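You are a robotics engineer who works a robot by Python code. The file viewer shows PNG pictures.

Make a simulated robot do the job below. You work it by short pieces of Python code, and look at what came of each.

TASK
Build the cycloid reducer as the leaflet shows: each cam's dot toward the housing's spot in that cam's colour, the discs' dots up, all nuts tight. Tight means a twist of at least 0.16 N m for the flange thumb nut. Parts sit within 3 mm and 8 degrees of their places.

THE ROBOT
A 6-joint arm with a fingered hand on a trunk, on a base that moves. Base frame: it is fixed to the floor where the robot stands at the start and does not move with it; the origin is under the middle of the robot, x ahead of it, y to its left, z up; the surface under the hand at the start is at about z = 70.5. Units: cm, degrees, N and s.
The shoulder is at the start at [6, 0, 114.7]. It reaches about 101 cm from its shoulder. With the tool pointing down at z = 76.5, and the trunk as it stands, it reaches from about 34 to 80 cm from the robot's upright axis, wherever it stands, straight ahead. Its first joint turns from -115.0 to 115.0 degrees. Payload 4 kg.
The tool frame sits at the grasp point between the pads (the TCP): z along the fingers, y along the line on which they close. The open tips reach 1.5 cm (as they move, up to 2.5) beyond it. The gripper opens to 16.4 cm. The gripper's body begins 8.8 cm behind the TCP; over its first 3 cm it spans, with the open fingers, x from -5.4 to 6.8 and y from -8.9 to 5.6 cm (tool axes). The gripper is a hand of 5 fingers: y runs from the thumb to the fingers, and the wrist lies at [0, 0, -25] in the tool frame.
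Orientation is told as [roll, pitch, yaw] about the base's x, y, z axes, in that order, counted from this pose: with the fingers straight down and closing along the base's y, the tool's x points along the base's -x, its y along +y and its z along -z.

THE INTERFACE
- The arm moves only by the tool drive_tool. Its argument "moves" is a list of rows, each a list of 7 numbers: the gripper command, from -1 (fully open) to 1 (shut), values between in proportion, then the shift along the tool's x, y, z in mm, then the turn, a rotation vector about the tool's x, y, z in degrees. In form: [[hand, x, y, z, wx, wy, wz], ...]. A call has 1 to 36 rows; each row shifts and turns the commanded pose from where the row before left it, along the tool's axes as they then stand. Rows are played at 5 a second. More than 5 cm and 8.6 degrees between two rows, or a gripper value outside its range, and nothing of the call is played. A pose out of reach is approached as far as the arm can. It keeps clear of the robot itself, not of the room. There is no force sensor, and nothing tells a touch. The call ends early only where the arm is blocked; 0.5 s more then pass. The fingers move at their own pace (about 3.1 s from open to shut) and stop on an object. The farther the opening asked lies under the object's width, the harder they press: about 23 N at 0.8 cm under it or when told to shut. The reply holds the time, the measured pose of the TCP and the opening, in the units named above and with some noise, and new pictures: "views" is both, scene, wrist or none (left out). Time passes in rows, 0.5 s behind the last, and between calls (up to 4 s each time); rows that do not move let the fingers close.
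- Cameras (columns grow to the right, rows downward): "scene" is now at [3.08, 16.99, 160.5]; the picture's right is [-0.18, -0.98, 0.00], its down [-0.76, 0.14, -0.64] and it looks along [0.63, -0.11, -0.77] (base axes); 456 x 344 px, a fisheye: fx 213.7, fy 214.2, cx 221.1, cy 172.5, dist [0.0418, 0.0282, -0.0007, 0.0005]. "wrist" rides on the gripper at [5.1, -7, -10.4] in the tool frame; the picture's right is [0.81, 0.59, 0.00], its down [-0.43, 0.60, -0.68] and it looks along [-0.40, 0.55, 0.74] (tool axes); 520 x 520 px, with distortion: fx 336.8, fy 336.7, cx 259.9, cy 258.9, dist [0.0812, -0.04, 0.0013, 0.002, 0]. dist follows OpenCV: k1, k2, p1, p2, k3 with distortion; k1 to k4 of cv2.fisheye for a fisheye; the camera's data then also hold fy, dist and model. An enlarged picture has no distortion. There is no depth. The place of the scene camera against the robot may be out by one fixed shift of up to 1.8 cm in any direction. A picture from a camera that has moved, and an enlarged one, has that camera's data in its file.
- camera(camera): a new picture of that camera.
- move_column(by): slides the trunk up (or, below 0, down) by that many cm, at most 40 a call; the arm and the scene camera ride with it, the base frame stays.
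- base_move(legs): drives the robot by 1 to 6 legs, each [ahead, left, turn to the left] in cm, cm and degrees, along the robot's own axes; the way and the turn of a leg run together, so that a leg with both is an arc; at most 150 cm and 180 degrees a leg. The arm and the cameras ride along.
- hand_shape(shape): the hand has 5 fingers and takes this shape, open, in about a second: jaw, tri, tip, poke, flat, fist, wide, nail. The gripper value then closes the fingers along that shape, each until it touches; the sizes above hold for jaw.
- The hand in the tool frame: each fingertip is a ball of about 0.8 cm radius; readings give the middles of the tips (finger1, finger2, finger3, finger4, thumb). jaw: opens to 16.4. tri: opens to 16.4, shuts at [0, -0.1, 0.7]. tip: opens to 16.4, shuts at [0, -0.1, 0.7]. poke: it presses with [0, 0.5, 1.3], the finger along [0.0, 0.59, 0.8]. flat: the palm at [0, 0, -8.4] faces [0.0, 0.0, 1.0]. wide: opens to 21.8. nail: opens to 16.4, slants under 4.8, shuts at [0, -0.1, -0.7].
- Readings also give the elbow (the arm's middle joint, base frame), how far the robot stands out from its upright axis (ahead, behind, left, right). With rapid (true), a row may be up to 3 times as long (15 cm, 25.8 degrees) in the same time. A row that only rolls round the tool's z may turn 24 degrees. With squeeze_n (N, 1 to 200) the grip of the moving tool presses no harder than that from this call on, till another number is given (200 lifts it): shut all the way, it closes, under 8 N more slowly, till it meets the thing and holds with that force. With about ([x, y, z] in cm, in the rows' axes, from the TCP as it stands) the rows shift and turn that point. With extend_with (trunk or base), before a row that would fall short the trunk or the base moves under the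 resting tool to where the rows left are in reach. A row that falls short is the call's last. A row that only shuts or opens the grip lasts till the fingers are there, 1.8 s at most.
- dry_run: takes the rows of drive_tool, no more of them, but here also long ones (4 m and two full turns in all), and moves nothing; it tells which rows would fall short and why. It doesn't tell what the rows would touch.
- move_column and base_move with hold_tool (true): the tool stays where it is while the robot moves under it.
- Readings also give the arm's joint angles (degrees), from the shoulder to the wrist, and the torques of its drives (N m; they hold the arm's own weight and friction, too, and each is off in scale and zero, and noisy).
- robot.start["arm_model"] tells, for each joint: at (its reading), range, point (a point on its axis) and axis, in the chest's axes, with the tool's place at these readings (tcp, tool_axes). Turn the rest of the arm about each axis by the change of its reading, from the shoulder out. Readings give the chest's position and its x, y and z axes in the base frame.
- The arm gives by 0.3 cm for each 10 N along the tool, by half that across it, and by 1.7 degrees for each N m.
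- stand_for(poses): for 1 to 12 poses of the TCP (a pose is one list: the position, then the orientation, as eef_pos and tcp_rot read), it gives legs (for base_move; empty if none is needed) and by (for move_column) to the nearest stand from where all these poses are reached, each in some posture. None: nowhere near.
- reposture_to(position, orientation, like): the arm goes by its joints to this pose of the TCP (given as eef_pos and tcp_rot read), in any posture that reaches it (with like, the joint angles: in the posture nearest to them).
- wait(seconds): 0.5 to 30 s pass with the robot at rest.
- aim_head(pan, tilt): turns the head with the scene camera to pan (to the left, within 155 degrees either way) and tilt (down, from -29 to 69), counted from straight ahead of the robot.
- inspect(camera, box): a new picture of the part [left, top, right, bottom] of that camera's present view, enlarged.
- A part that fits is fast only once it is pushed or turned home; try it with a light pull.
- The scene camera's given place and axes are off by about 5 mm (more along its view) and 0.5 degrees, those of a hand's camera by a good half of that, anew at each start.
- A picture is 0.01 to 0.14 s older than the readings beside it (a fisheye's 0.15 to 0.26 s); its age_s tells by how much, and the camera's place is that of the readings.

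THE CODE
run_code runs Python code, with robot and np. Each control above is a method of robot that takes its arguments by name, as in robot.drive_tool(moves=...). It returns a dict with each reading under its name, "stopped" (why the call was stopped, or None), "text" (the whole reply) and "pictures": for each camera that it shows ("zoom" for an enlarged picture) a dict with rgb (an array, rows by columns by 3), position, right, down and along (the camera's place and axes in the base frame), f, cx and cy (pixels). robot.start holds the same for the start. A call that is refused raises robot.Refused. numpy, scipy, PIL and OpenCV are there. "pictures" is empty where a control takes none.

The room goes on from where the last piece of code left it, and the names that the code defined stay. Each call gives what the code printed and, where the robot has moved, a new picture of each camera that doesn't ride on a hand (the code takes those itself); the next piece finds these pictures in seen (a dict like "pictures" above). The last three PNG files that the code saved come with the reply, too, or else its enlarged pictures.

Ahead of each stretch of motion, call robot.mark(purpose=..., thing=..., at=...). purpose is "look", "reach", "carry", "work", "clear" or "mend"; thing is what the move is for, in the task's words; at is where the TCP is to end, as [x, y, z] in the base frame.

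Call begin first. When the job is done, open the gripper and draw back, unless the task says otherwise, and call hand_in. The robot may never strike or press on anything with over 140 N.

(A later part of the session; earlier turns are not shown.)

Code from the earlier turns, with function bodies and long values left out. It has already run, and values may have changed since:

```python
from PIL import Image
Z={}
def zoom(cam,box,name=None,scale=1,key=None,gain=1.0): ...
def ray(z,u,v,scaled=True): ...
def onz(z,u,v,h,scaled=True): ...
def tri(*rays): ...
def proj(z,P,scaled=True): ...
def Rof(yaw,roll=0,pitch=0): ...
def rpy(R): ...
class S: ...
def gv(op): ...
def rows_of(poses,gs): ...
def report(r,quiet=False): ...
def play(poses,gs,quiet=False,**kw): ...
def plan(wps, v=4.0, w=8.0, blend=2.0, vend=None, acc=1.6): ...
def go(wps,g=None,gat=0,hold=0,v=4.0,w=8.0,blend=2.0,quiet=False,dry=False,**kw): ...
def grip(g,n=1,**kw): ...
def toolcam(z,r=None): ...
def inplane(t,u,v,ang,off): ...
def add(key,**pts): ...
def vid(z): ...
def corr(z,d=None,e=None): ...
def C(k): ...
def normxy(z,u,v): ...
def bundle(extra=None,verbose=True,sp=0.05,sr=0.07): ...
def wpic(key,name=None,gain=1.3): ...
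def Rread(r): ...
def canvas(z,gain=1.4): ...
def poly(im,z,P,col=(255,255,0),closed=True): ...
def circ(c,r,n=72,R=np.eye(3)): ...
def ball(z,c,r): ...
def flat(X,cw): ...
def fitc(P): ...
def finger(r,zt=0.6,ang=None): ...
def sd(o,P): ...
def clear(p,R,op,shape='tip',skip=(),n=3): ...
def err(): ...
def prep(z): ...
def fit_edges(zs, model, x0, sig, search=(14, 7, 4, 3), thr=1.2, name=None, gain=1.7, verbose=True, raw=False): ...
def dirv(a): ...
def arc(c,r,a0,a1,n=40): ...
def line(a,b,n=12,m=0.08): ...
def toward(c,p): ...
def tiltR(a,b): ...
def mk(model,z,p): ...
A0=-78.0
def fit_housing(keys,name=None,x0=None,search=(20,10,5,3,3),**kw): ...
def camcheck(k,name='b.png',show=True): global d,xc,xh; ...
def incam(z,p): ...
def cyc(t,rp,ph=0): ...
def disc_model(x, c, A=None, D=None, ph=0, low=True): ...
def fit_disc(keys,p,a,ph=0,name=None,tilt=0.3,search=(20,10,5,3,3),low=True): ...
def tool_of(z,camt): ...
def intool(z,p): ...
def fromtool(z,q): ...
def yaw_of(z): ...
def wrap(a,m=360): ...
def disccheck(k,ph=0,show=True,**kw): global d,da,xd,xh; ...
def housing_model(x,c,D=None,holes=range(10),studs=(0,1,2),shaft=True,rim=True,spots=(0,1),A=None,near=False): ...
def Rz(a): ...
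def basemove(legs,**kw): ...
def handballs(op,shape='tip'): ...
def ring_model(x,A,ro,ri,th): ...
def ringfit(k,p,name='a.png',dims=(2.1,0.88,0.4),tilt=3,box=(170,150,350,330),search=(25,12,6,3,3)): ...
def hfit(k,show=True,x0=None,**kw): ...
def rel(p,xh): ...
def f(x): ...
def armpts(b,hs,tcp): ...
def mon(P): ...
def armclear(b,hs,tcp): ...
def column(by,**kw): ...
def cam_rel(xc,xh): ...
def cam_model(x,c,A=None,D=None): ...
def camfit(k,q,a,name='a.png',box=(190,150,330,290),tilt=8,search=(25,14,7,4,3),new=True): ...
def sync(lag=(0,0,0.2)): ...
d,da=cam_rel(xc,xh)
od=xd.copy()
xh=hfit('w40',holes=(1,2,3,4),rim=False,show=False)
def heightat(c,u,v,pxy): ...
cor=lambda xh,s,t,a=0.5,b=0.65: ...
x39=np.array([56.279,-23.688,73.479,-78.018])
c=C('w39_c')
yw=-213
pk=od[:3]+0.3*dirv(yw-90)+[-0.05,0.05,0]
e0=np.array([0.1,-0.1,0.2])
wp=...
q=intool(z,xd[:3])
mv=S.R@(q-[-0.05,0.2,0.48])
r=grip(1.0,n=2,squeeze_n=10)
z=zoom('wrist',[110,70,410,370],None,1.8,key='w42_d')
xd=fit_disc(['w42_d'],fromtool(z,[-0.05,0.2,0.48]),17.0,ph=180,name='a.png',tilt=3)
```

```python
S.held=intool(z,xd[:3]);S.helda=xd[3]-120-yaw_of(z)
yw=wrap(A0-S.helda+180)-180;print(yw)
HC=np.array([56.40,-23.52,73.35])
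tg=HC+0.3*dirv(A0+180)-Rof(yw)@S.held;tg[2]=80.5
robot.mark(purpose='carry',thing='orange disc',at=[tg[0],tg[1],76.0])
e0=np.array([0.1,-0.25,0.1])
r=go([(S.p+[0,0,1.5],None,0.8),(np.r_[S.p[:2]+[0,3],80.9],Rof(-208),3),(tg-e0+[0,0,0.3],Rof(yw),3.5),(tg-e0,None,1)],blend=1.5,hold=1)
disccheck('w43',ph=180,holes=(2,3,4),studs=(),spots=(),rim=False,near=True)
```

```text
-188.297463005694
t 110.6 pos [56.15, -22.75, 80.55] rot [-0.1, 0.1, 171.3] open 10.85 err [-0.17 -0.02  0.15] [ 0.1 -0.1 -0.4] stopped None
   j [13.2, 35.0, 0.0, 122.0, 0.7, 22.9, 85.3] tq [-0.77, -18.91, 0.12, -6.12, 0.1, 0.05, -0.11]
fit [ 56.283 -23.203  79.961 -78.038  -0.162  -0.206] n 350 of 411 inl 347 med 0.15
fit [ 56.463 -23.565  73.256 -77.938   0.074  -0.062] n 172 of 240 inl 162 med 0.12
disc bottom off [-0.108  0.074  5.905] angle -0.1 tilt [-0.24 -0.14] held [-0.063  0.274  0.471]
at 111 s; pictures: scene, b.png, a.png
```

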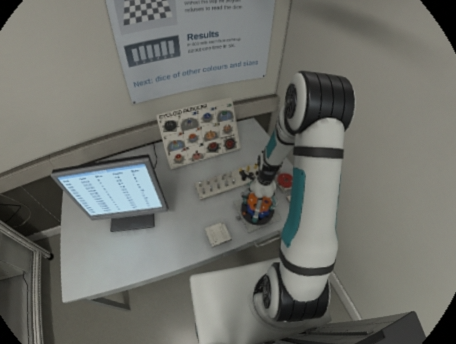

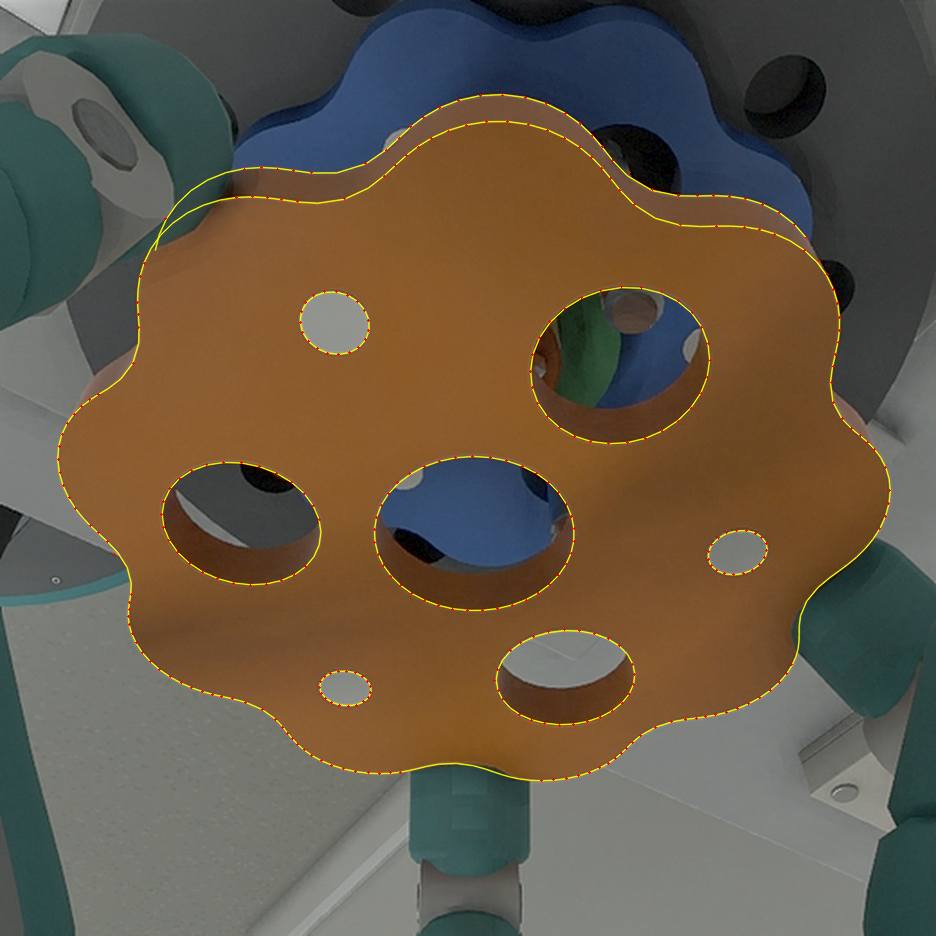

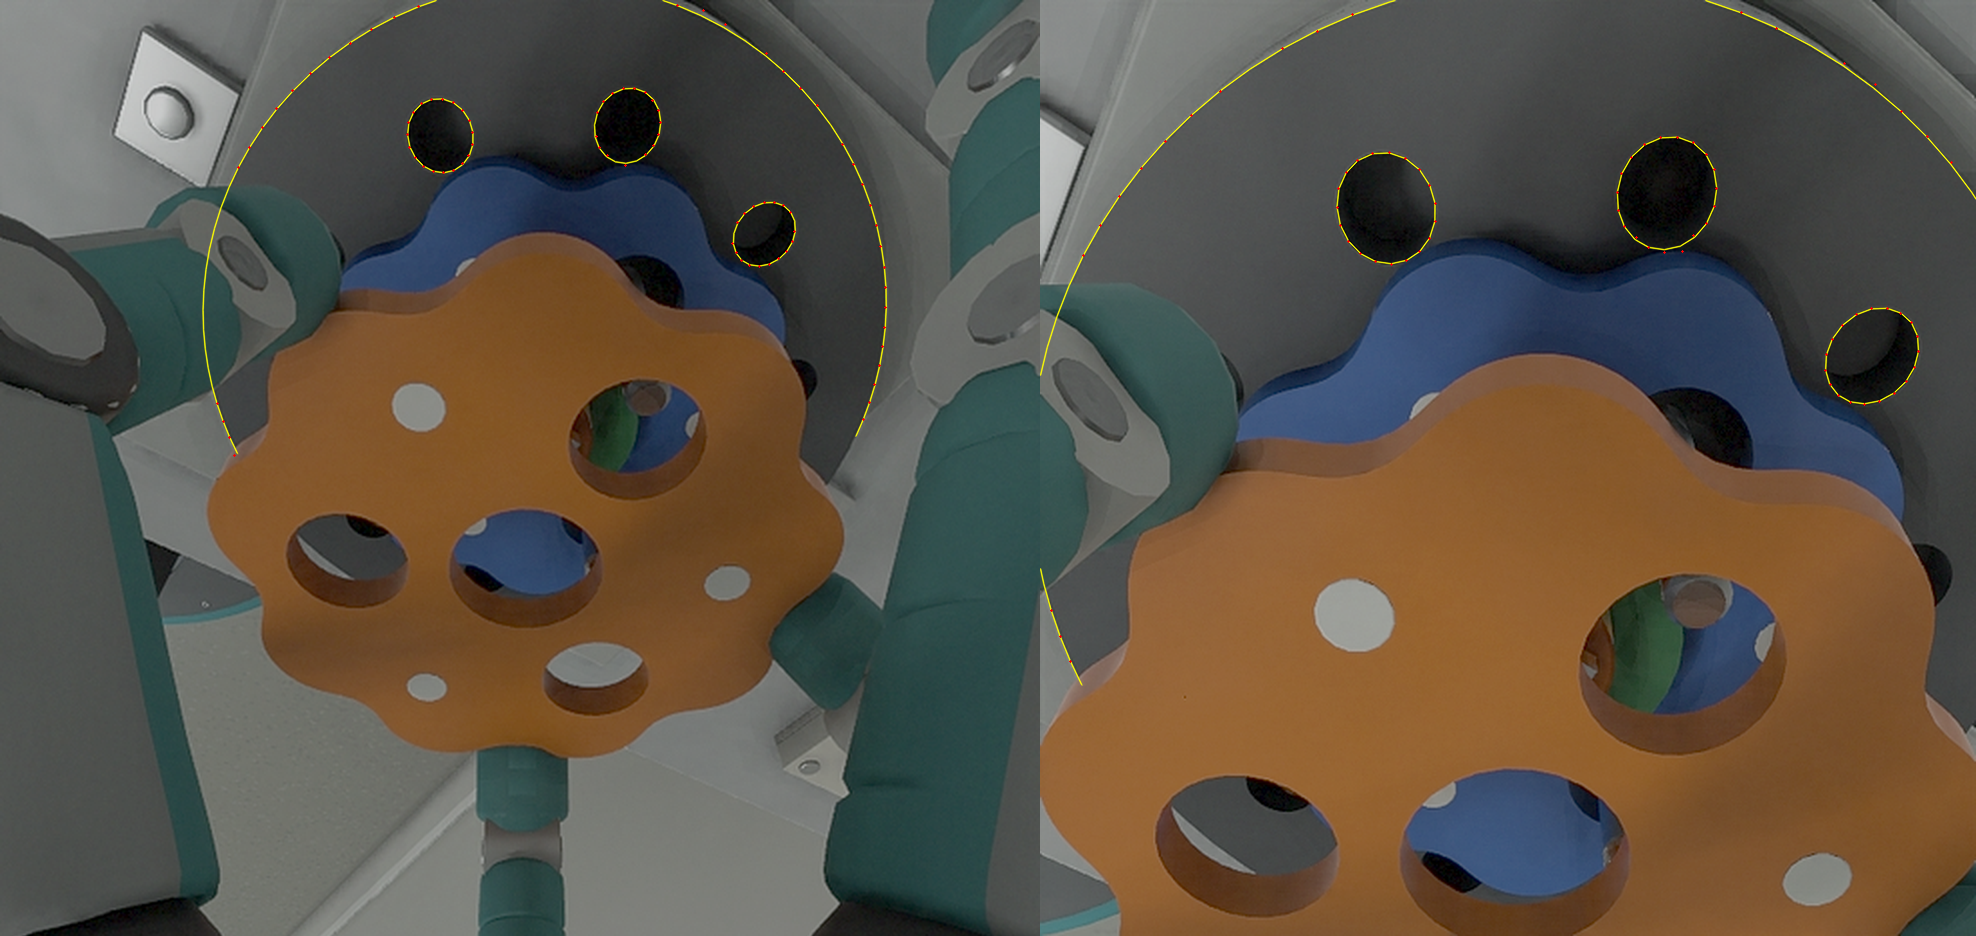

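```python
r=go([(S.p+[-0.8*d[0],-0.8*d[1],-0.6],Rz(-da)@S.R,1.0),(S.p+[-0.8*d[0],-0.8*d[1],2.65-d[2]],None,1.2)],blend=0.3,hold=1)
disccheck('w44',ph=180,holes=(2,3,4),spots=(),rim=False,near=True,show=False);Image.fromarray(canvas(Z['w44_d'])).save('a.png')
```

```text
t 112.0 pos [56.6, -22.95, 77.38] rot [-0.2, 0.0, 171.3] open 10.87 err [ 0.19 -0.16  0.23] [ 0.2 -0.  -0.5] stopped None
   j [13.2, 40.1, 0.0, 119.9, 0.9, 19.9, 85.0] tq [-1.03, -18.91, 0.21, -5.52, 0.1, -0.07, -0.15]
fit [ 56.542 -23.294  76.843 -78.183   0.075   0.064] n 356 of 411 inl 345 med 0.11
fit [ 56.371 -23.538  73.281 -77.971   0.008   0.017] n 241 of 360 inl 233 med 0.13
disc bottom off [ 0.231 -0.048  2.762] angle -0.21 tilt [0.07 0.05] held [-0.062  0.304  0.472]
at 112 s; pictures: scene, a.png
```

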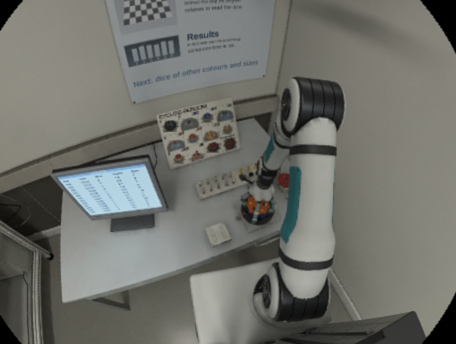

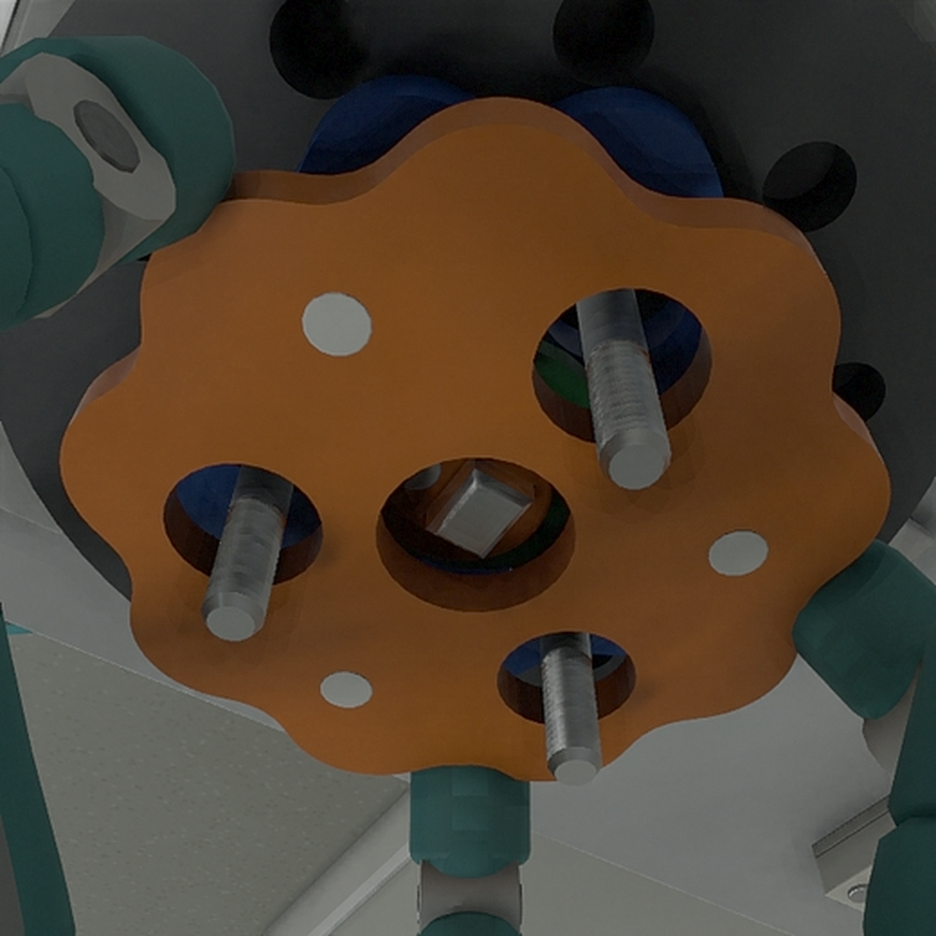

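```python
r=go([(S.p+[-d[0],-d[1],-0.05],Rz(-da)@S.R,0.3),(S.p+[-d[0],-d[1],2.45-d[2]],None,0.3)],blend=0.0,hold=0)
disccheck('w45',ph=180,holes=(2,3,4),spots=(),rim=False,near=True,show=False);Image.fromarray(canvas(Z['w45_d'])).save('a.png')
```

```text
t 112.9 pos [56.21, -22.99, 77.11] rot [-0.3, 0.0, 171.8] open 10.87 err [ 0.03 -0.25  0.28] [ 0.3 -0.  -0.2] stopped None
   j [13.2, 40.4, 0.0, 120.2, 0.9, 19.4, 84.5] tq [-1.3, -19.58, 0.17, -5.58, 0.05, -0.06, -0.01]
fit [ 56.243 -23.267  76.503 -77.612  -0.043   0.129] n 361 of 411 inl 345 med 0.12
fit [ 56.32  -23.534  73.231 -77.914  -0.139   0.025] n 236 of 360 inl 220 med 0.14
disc bottom off [-0.017 -0.033  2.472] angle 0.3 tilt [0.1 0.1] held [-0.062  0.304  0.472]
at 113 s; pictures: scene, a.png
```

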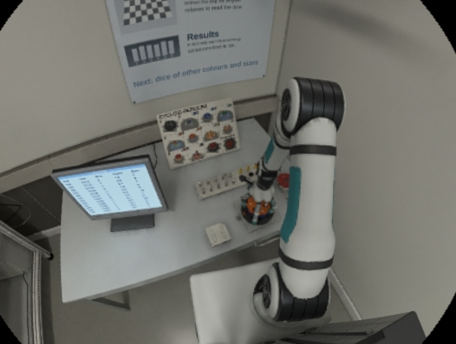

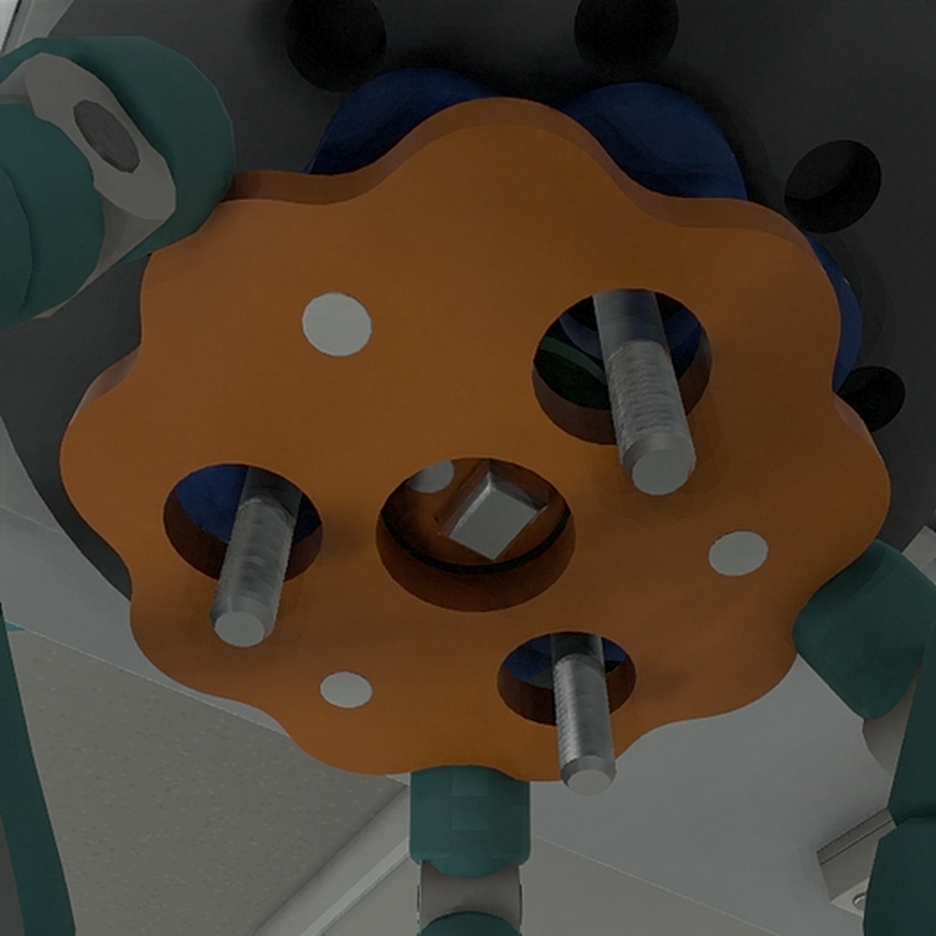

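```python
r=go([(S.p+[0.01,0.03,-0.45],Rz(-0.15)@S.R,0.25)])
disccheck('w46',ph=180,holes=(2,3,4),spots=(),rim=False,near=True,show=False);Image.fromarray(canvas(Z['w46_d'])).save('a.png')
```

```text
t 113.5 pos [56.36, -22.88, 76.92] rot [-0.3, 0.0, 171.8] open 10.88 err [ 0.17 -0.17  0.54] [ 0.3 -0.  -0.1] stopped None
   j [13.2, 40.8, 0.0, 120.0, 1.0, 19.2, 84.5] tq [-1.6, -16.75, 0.24, -4.84, 0.11, 0.0, -0.12]
fit [ 56.366 -23.255  76.407 -77.668   0.381  -0.023] n 354 of 411 inl 343 med 0.11
fit [ 56.416 -23.503  73.256 -77.909  -0.092   0.016] n 229 of 360 inl 217 med 0.14
disc bottom off [ 0.013 -0.044  2.352] angle 0.24 tilt [ 0.47 -0.04] held [-0.066  0.361  0.38 ]
at 114 s; pictures: scene, a.png
```

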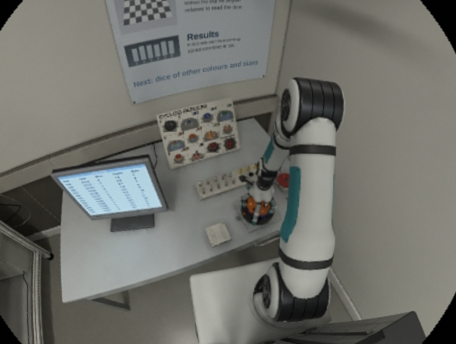

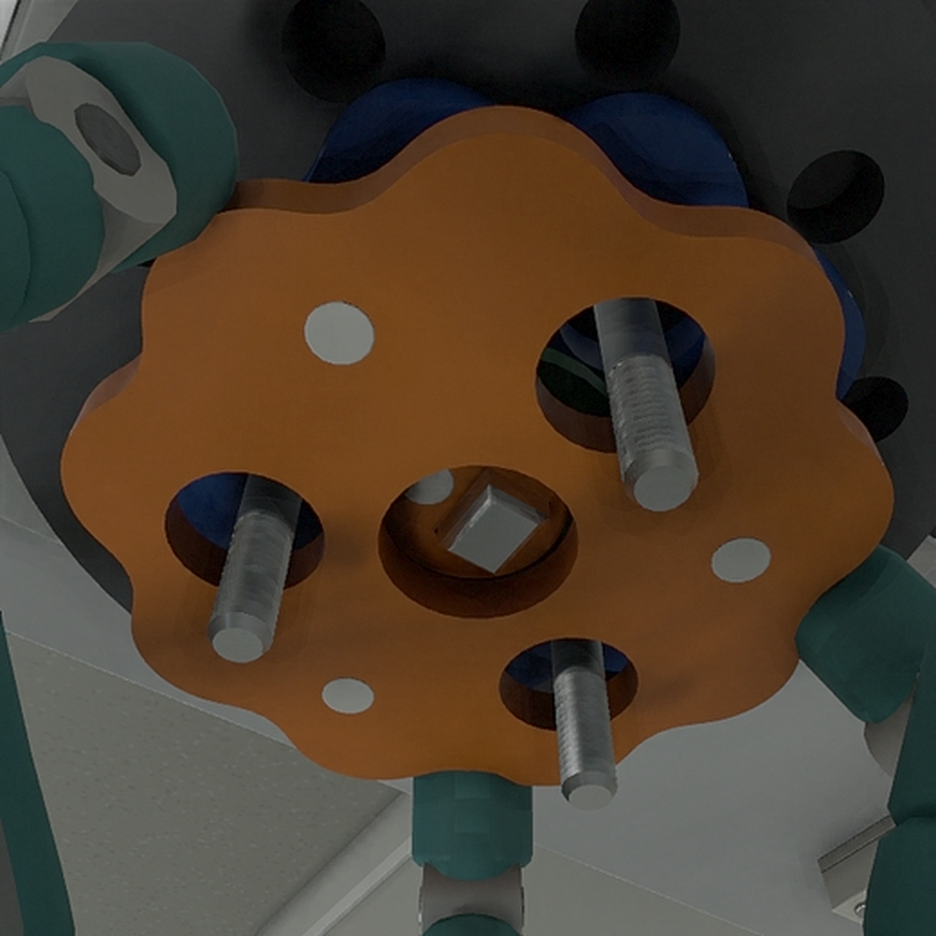

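```python
r=play([(S.p+[0.0,0.05,0.08],S.R.copy()),(S.p+[0.0,0.10,0.08],S.R.copy())],[S.g]*2)
disccheck('w47',ph=180,holes=(2,3,4),spots=(),rim=False,near=True,show=False);Image.fromarray(canvas(Z['w47_d'])).save('a.png')
```

```text
t 114.0 pos [56.28, -22.83, 76.82] rot [-0.3, 0.0, 171.4] open 10.9 err [ 0.09 -0.22  0.36] [ 0.3 -0.  -0.5] stopped None
   j [13.1, 40.7, 0.0, 120.1, 1.1, 19.1, 85.0] tq [-1.49, -17.26, 0.29, -3.7, 0.1, 0.26, -0.12]
fit [ 56.396 -23.311  76.393 -78.246   0.44   -0.228] n 355 of 411 inl 346 med 0.12
fit [ 56.474 -23.581  73.254 -77.995  -0.024   0.099] n 234 of 360 inl 219 med 0.16
disc bottom off [-0.017 -0.019  2.338] angle -0.25 tilt [ 0.46 -0.33] held [-0.051  0.388  0.384]
at 114 s; pictures: scene, a.png
```

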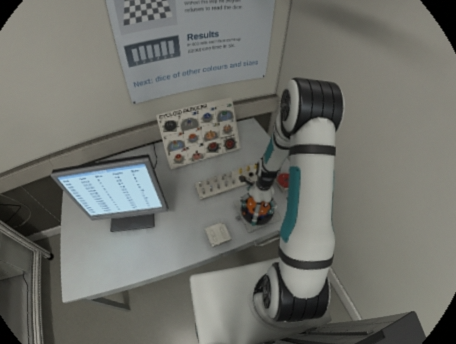

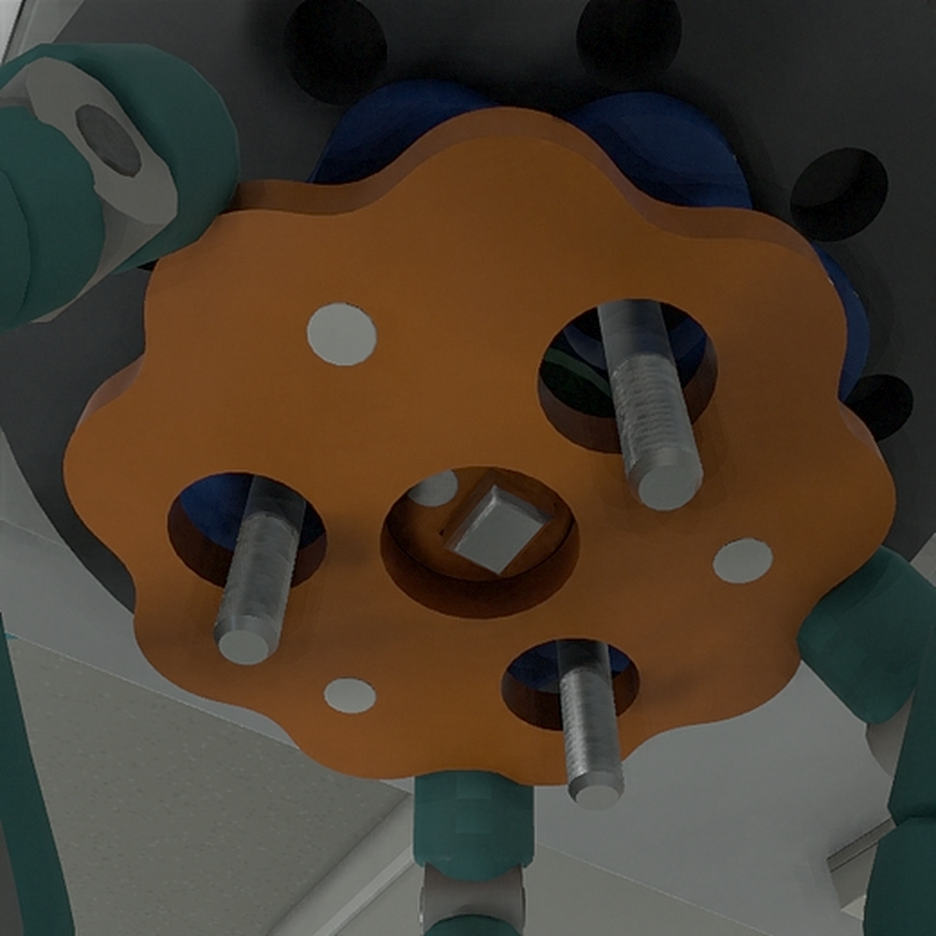

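```python
z=zoom('wrist',[220,205,306,291],None,1.8,key='w47_c');im=canvas(z,2.2);Image.fromarray(im).save('a.png');c=corr(z)
p=xh[:3]+0.3*dirv(102)+[0,0,2.36];poly(im,c,circ(p,1.3));poly(im,c,circ(xd[:3]-[0,0,0.8],1.33),(0,255,255));Image.fromarray(im).save('b.png')
```

```text
at 114 s; pictures: a.png, b.png
```

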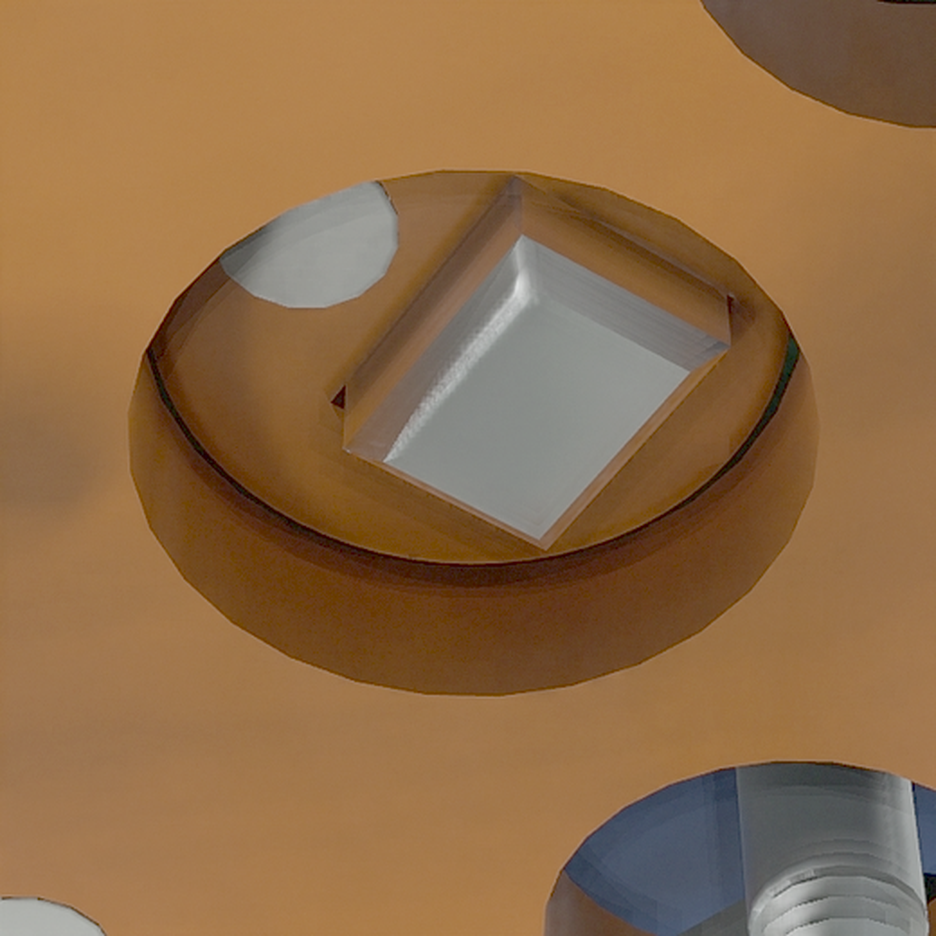

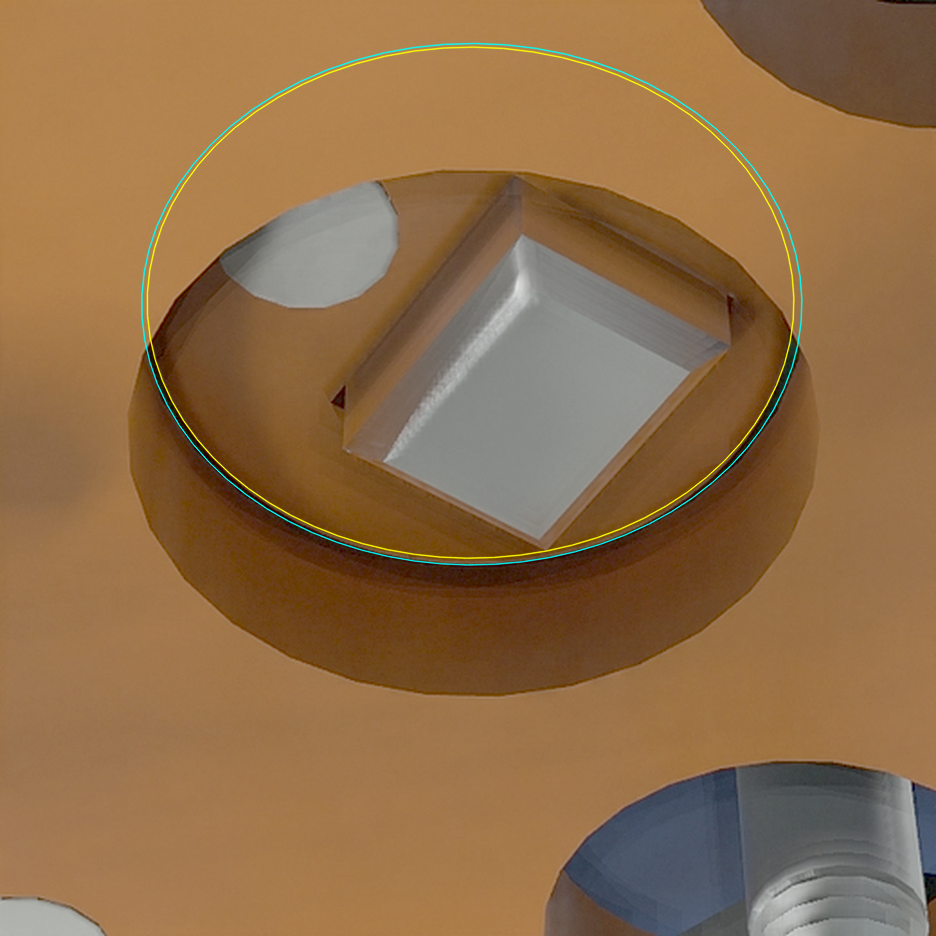

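```python
r=play([(S.p+[0.01,0.02,0.07],S.R.copy()),(S.p+[0.02,0.03,0.12],S.R.copy())],[S.g]*2)
disccheck('w48',ph=180,holes=(2,3,4),spots=(),rim=False,near=True,show=False);zoom('wrist',[220,205,306,291],'a.png',1.8,gain=2.2)
```

```text
t 114.6 pos [56.23, -22.81, 76.78] rot [-0.3, -0.1, 171.4] open 10.9 err [ 0.02 -0.23  0.2 ] [ 0.3  0.1 -0.5] stopped None
   j [13.1, 40.7, 0.0, 120.2, 1.0, 19.1, 85.1] tq [-1.7, -18.46, 0.09, -5.33, -0.03, 0.12, -0.07]
fit [ 56.33  -23.176  76.283 -78.074   0.318  -0.039] n 352 of 411 inl 340 med 0.12
fit [ 56.481 -23.508  73.203 -77.893  -0.049   0.035] n 234 of 360 inl 224 med 0.14
disc bottom off [-0.088  0.041  2.28 ] angle -0.18 tilt [ 0.37 -0.07] held [-0.052  0.385  0.426]
at 115 s; pictures: scene, a.png
```

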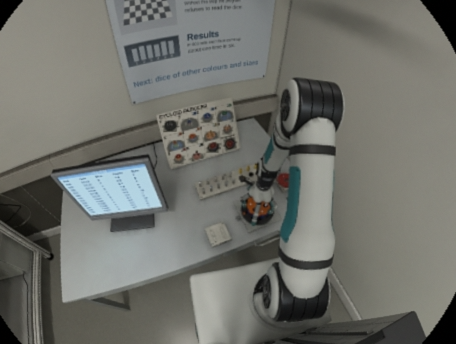

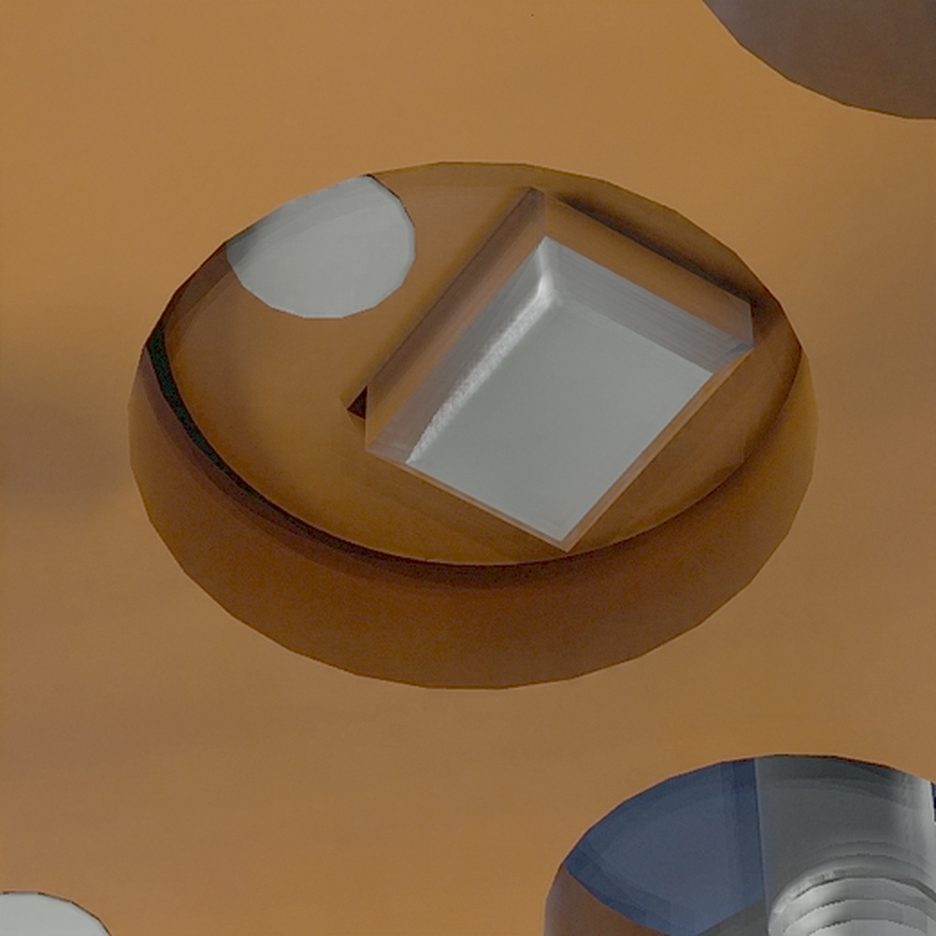

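```python
r=go([(S.p+[0.02,-0.03,-0.5],Rz(0.1)@S.R,0.25)])
disccheck('w49',ph=180,holes=(2,3,4),spots=(),rim=False,near=True,show=False);zoom('wrist',[220,205,306,291],'a.png',1.8,gain=2.2)
```

```text
t 115.6 pos [56.39, -22.7, 76.36] rot [-0.3, -0.1, 171.4] open 10.9 err [ 0.16 -0.09  0.28] [ 0.3  0.1 -0.6] stopped None
   j [13.0, 41.5, 0.0, 119.8, 0.9, 18.7, 85.3] tq [-1.62, -19.18, 0.26, -5.23, 0.02, -0.06, -0.06]
fit [ 56.261 -23.085  75.834 -78.111   0.235  -0.003] n 346 of 411 inl 330 med 0.13
fit [ 56.294 -23.441  73.251 -77.979  -0.056  -0.005] n 227 of 360 inl 216 med 0.15
disc bottom off [0.029 0.064 1.783] angle -0.13 tilt [0.29 0.  ] held [-0.058  0.384  0.428]
at 116 s; pictures: scene, a.png
```

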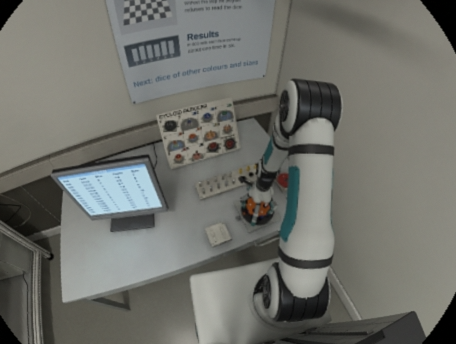

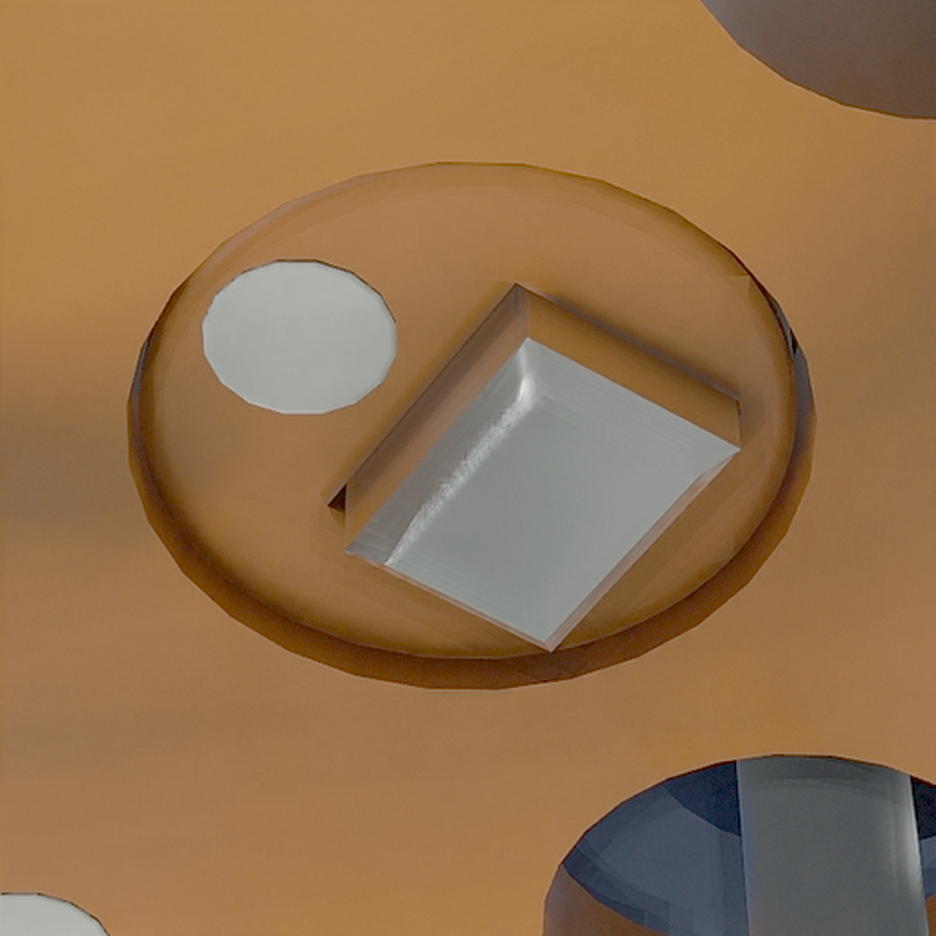

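```python
r=go([(S.p+[-0.02,-0.05,-0.45],None,0.25)])
disccheck('w50',ph=180,holes=(2,3,4),spots=(),rim=False,near=True,show=False)
robot.mark(purpose='clear',thing='orange disc',at=[S.p[0],S.p[1],80.5])
r=play([(S.p+[0,0,0.05],S.R.copy())]*3,[gv(11.6)]*3,squeeze_n=200);print(r['fingertips'])
disccheck('w51',ph=180,holes=(2,3,4),spots=(),rim=False,near=True,show=True)
```

```text
t 116.3 pos [56.41, -22.7, 75.85] rot [-0.2, -0.1, 171.4] open 10.9 err [ 0.2  -0.04  0.22] [ 0.2  0.1 -0.6] stopped None
   j [13.0, 42.2, 0.0, 119.4, 0.8, 18.3, 85.3] tq [-1.7, -18.93, 0.11, -5.55, -0.02, 0.01, -0.06]
fit [ 56.353 -23.093  75.414 -78.183  -0.002   0.034] n 340 of 411 inl 318 med 0.13
fit [ 56.387 -23.436  73.216 -78.001  -0.154   0.056] n 220 of 360 inl 208 med 0.16
disc bottom off [0.026 0.045 1.399] angle -0.18 tilt [ 0.15 -0.02] held [-0.071  0.387  0.397]
t 117.8 pos [56.32, -22.75, 75.82] rot [-0.2, -0.1, 171.4] open 11.63 err [ 0.11 -0.09  0.14] [ 0.2  0.1 -0.6] stopped None
   j [12.9, 42.2, 0.0, 119.5, 0.7, 18.2, 85.5] tq [-0.72, -18.29, 0.26, -5.33, 0.12, 0.06, -0.12]
[[8.86, -2.9, 0.43], [3.54, 4.96, 0.58], [-3.61, 4.96, 0.66], [-8.93, -2.94, 0.46], [0.05, -5.67, 0.73]]
fit [ 56.4   -23.184  75.51  -78.285   0.011  -0.105] n 362 of 411 inl 339 med 0.14
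fit [ 56.439 -23.516  73.312 -78.052  -0.009   0.001] n 219 of 360 inl 206 med 0.15
disc bottom off [0.025 0.038 1.398] angle -0.23 tilt [ 0.02 -0.11] held [-0.049  0.416  0.352]
at 118 s; pictures: scene, b.png, a.png
```

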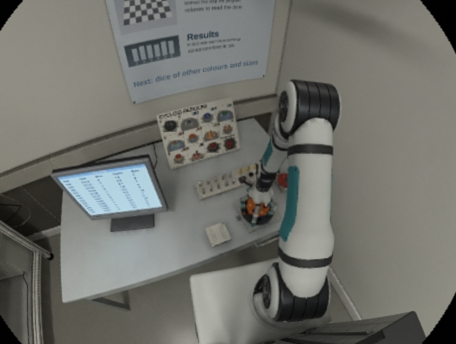

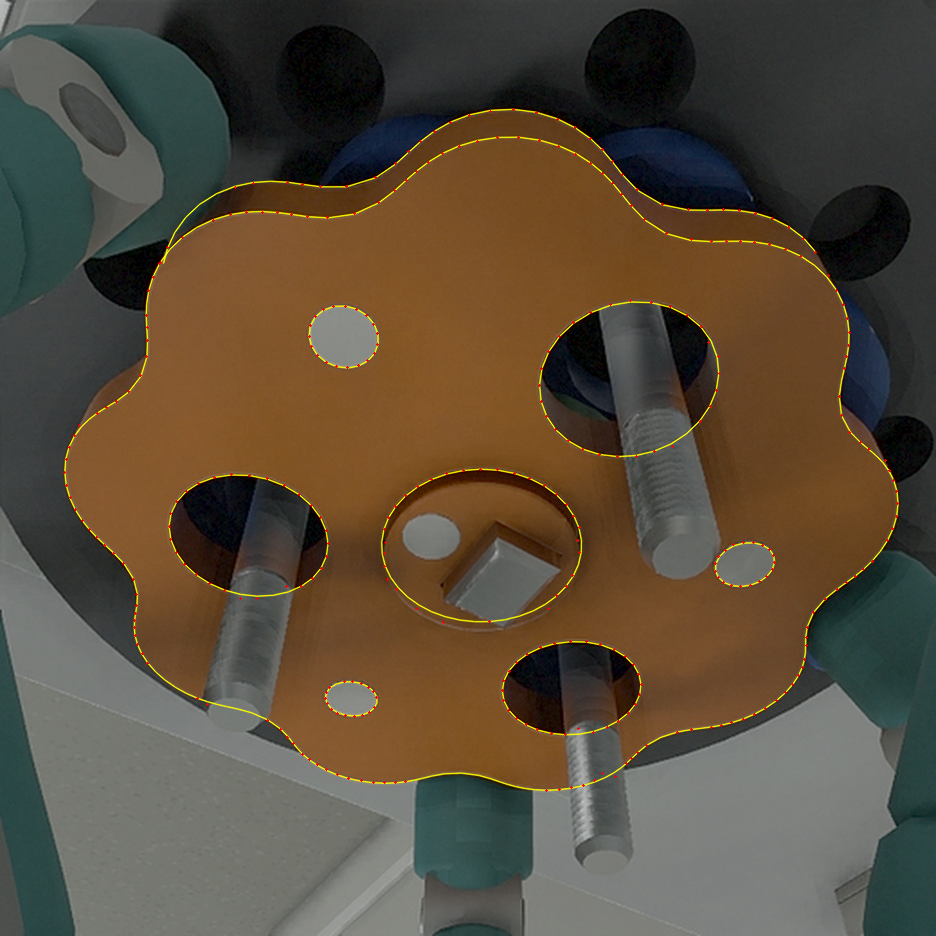

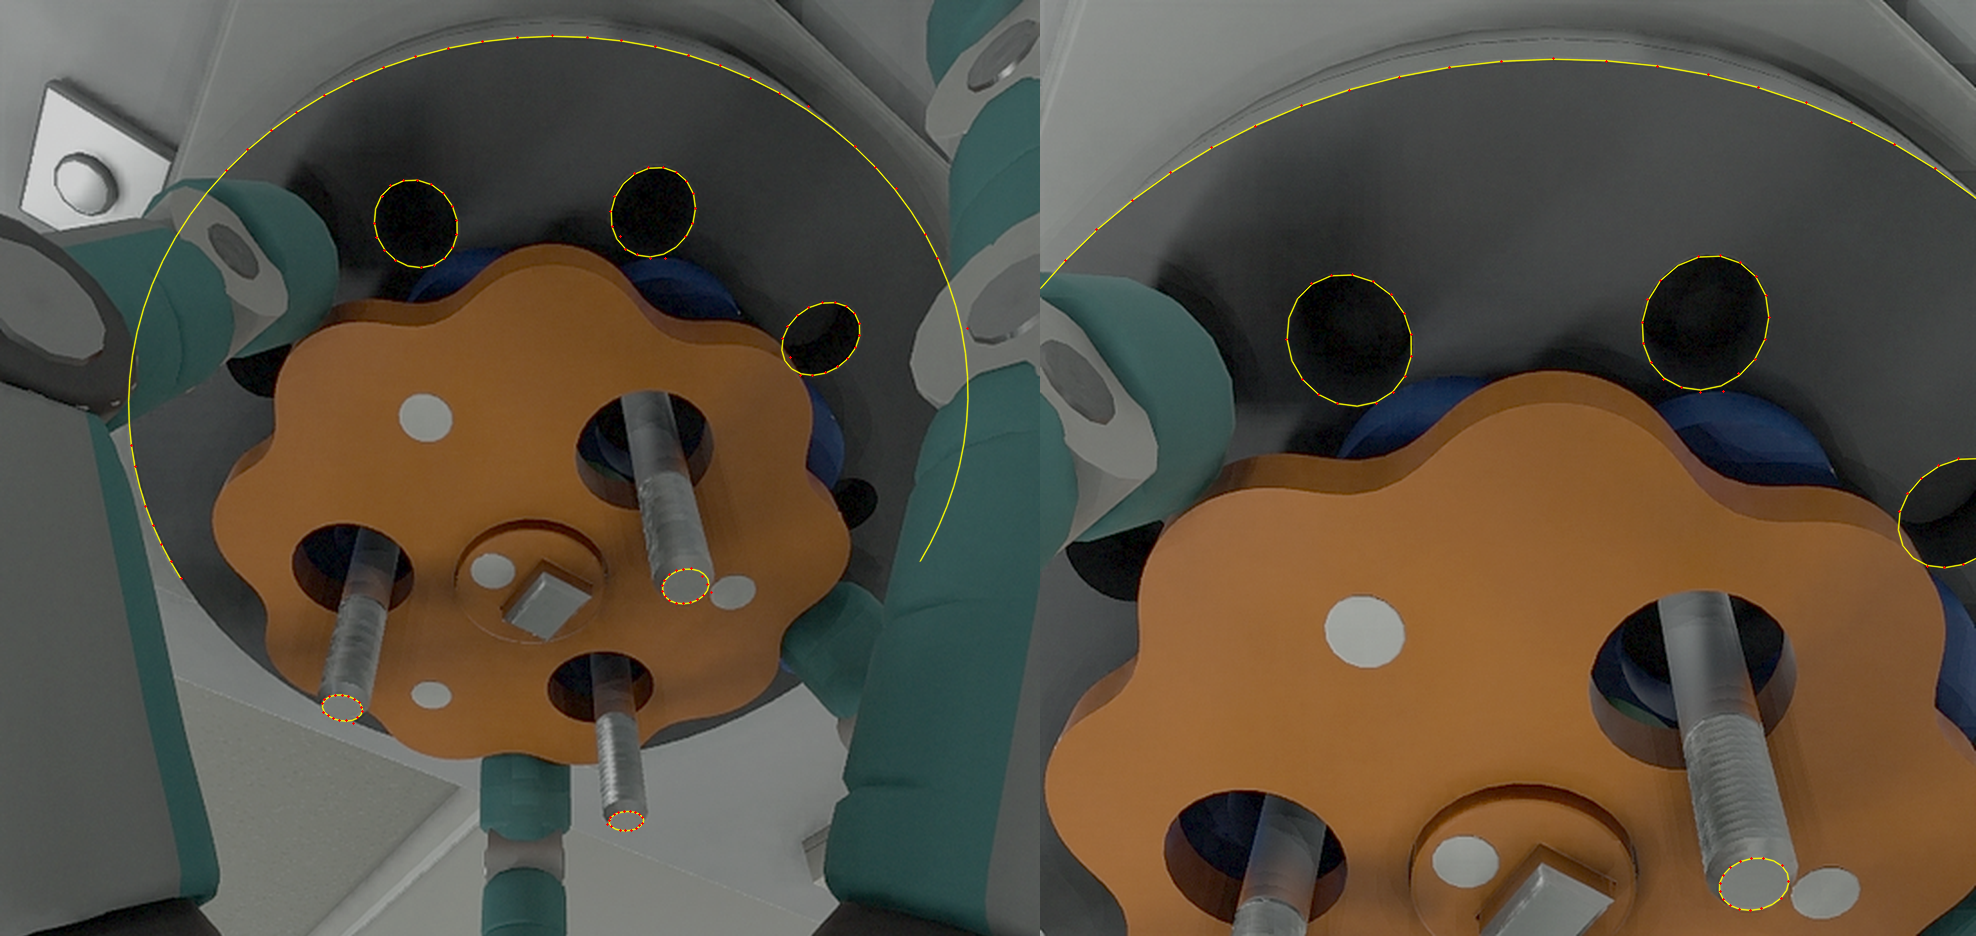

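```python
r=grip(gv(12.8),n=1);print(r['fingertips'])
z=zoom('wrist',[110,70,410,370],'a.png',1.8,gain=1.5)
c=C('w22_n');p=onz(c,707,161,75.0);A=toward(c,p);print(p)
x=fit_edges(Z['w22_n'],lambda x,c:[arc([x[0],x[1],75.0],x[2],0,360,50),arc([x[0],x[1],75.0],x[3],0,360,40)],[p[0],p[1],0.68,0.43],[1,1,1,1],name='b.png')
zoom('scene',[232,158,272,188],'c.png',2,key='s51',gain=1.3)
```

```text
t 118.8 pos [56.33, -22.77, 75.8] rot [-0.3, -0.1, 171.4] open 12.65 err [ 0.12 -0.11  0.12] [ 0.3  0.1 -0.6] stopped None
   j [13.0, 42.3, 0.0, 119.4, 0.9, 18.2, 85.2] tq [-1.43, -18.83, 0.27, -5.02, 0.0, 0.02, -0.12]
[[11.17, -3.69, -1.02], [4.23, 5.83, 0.56], [-4.23, 5.76, 0.78], [-11.14, -3.65, -1.06], [0.05, -7.16, 0.69]]
[ 81.194 -29.537  75.   ]
fit [ 81.188 -29.55    0.689   0.432] n 84 of 90 inl 84 med 0.1
at 119 s; pictures: scene, a.png, b.png, c.png
```

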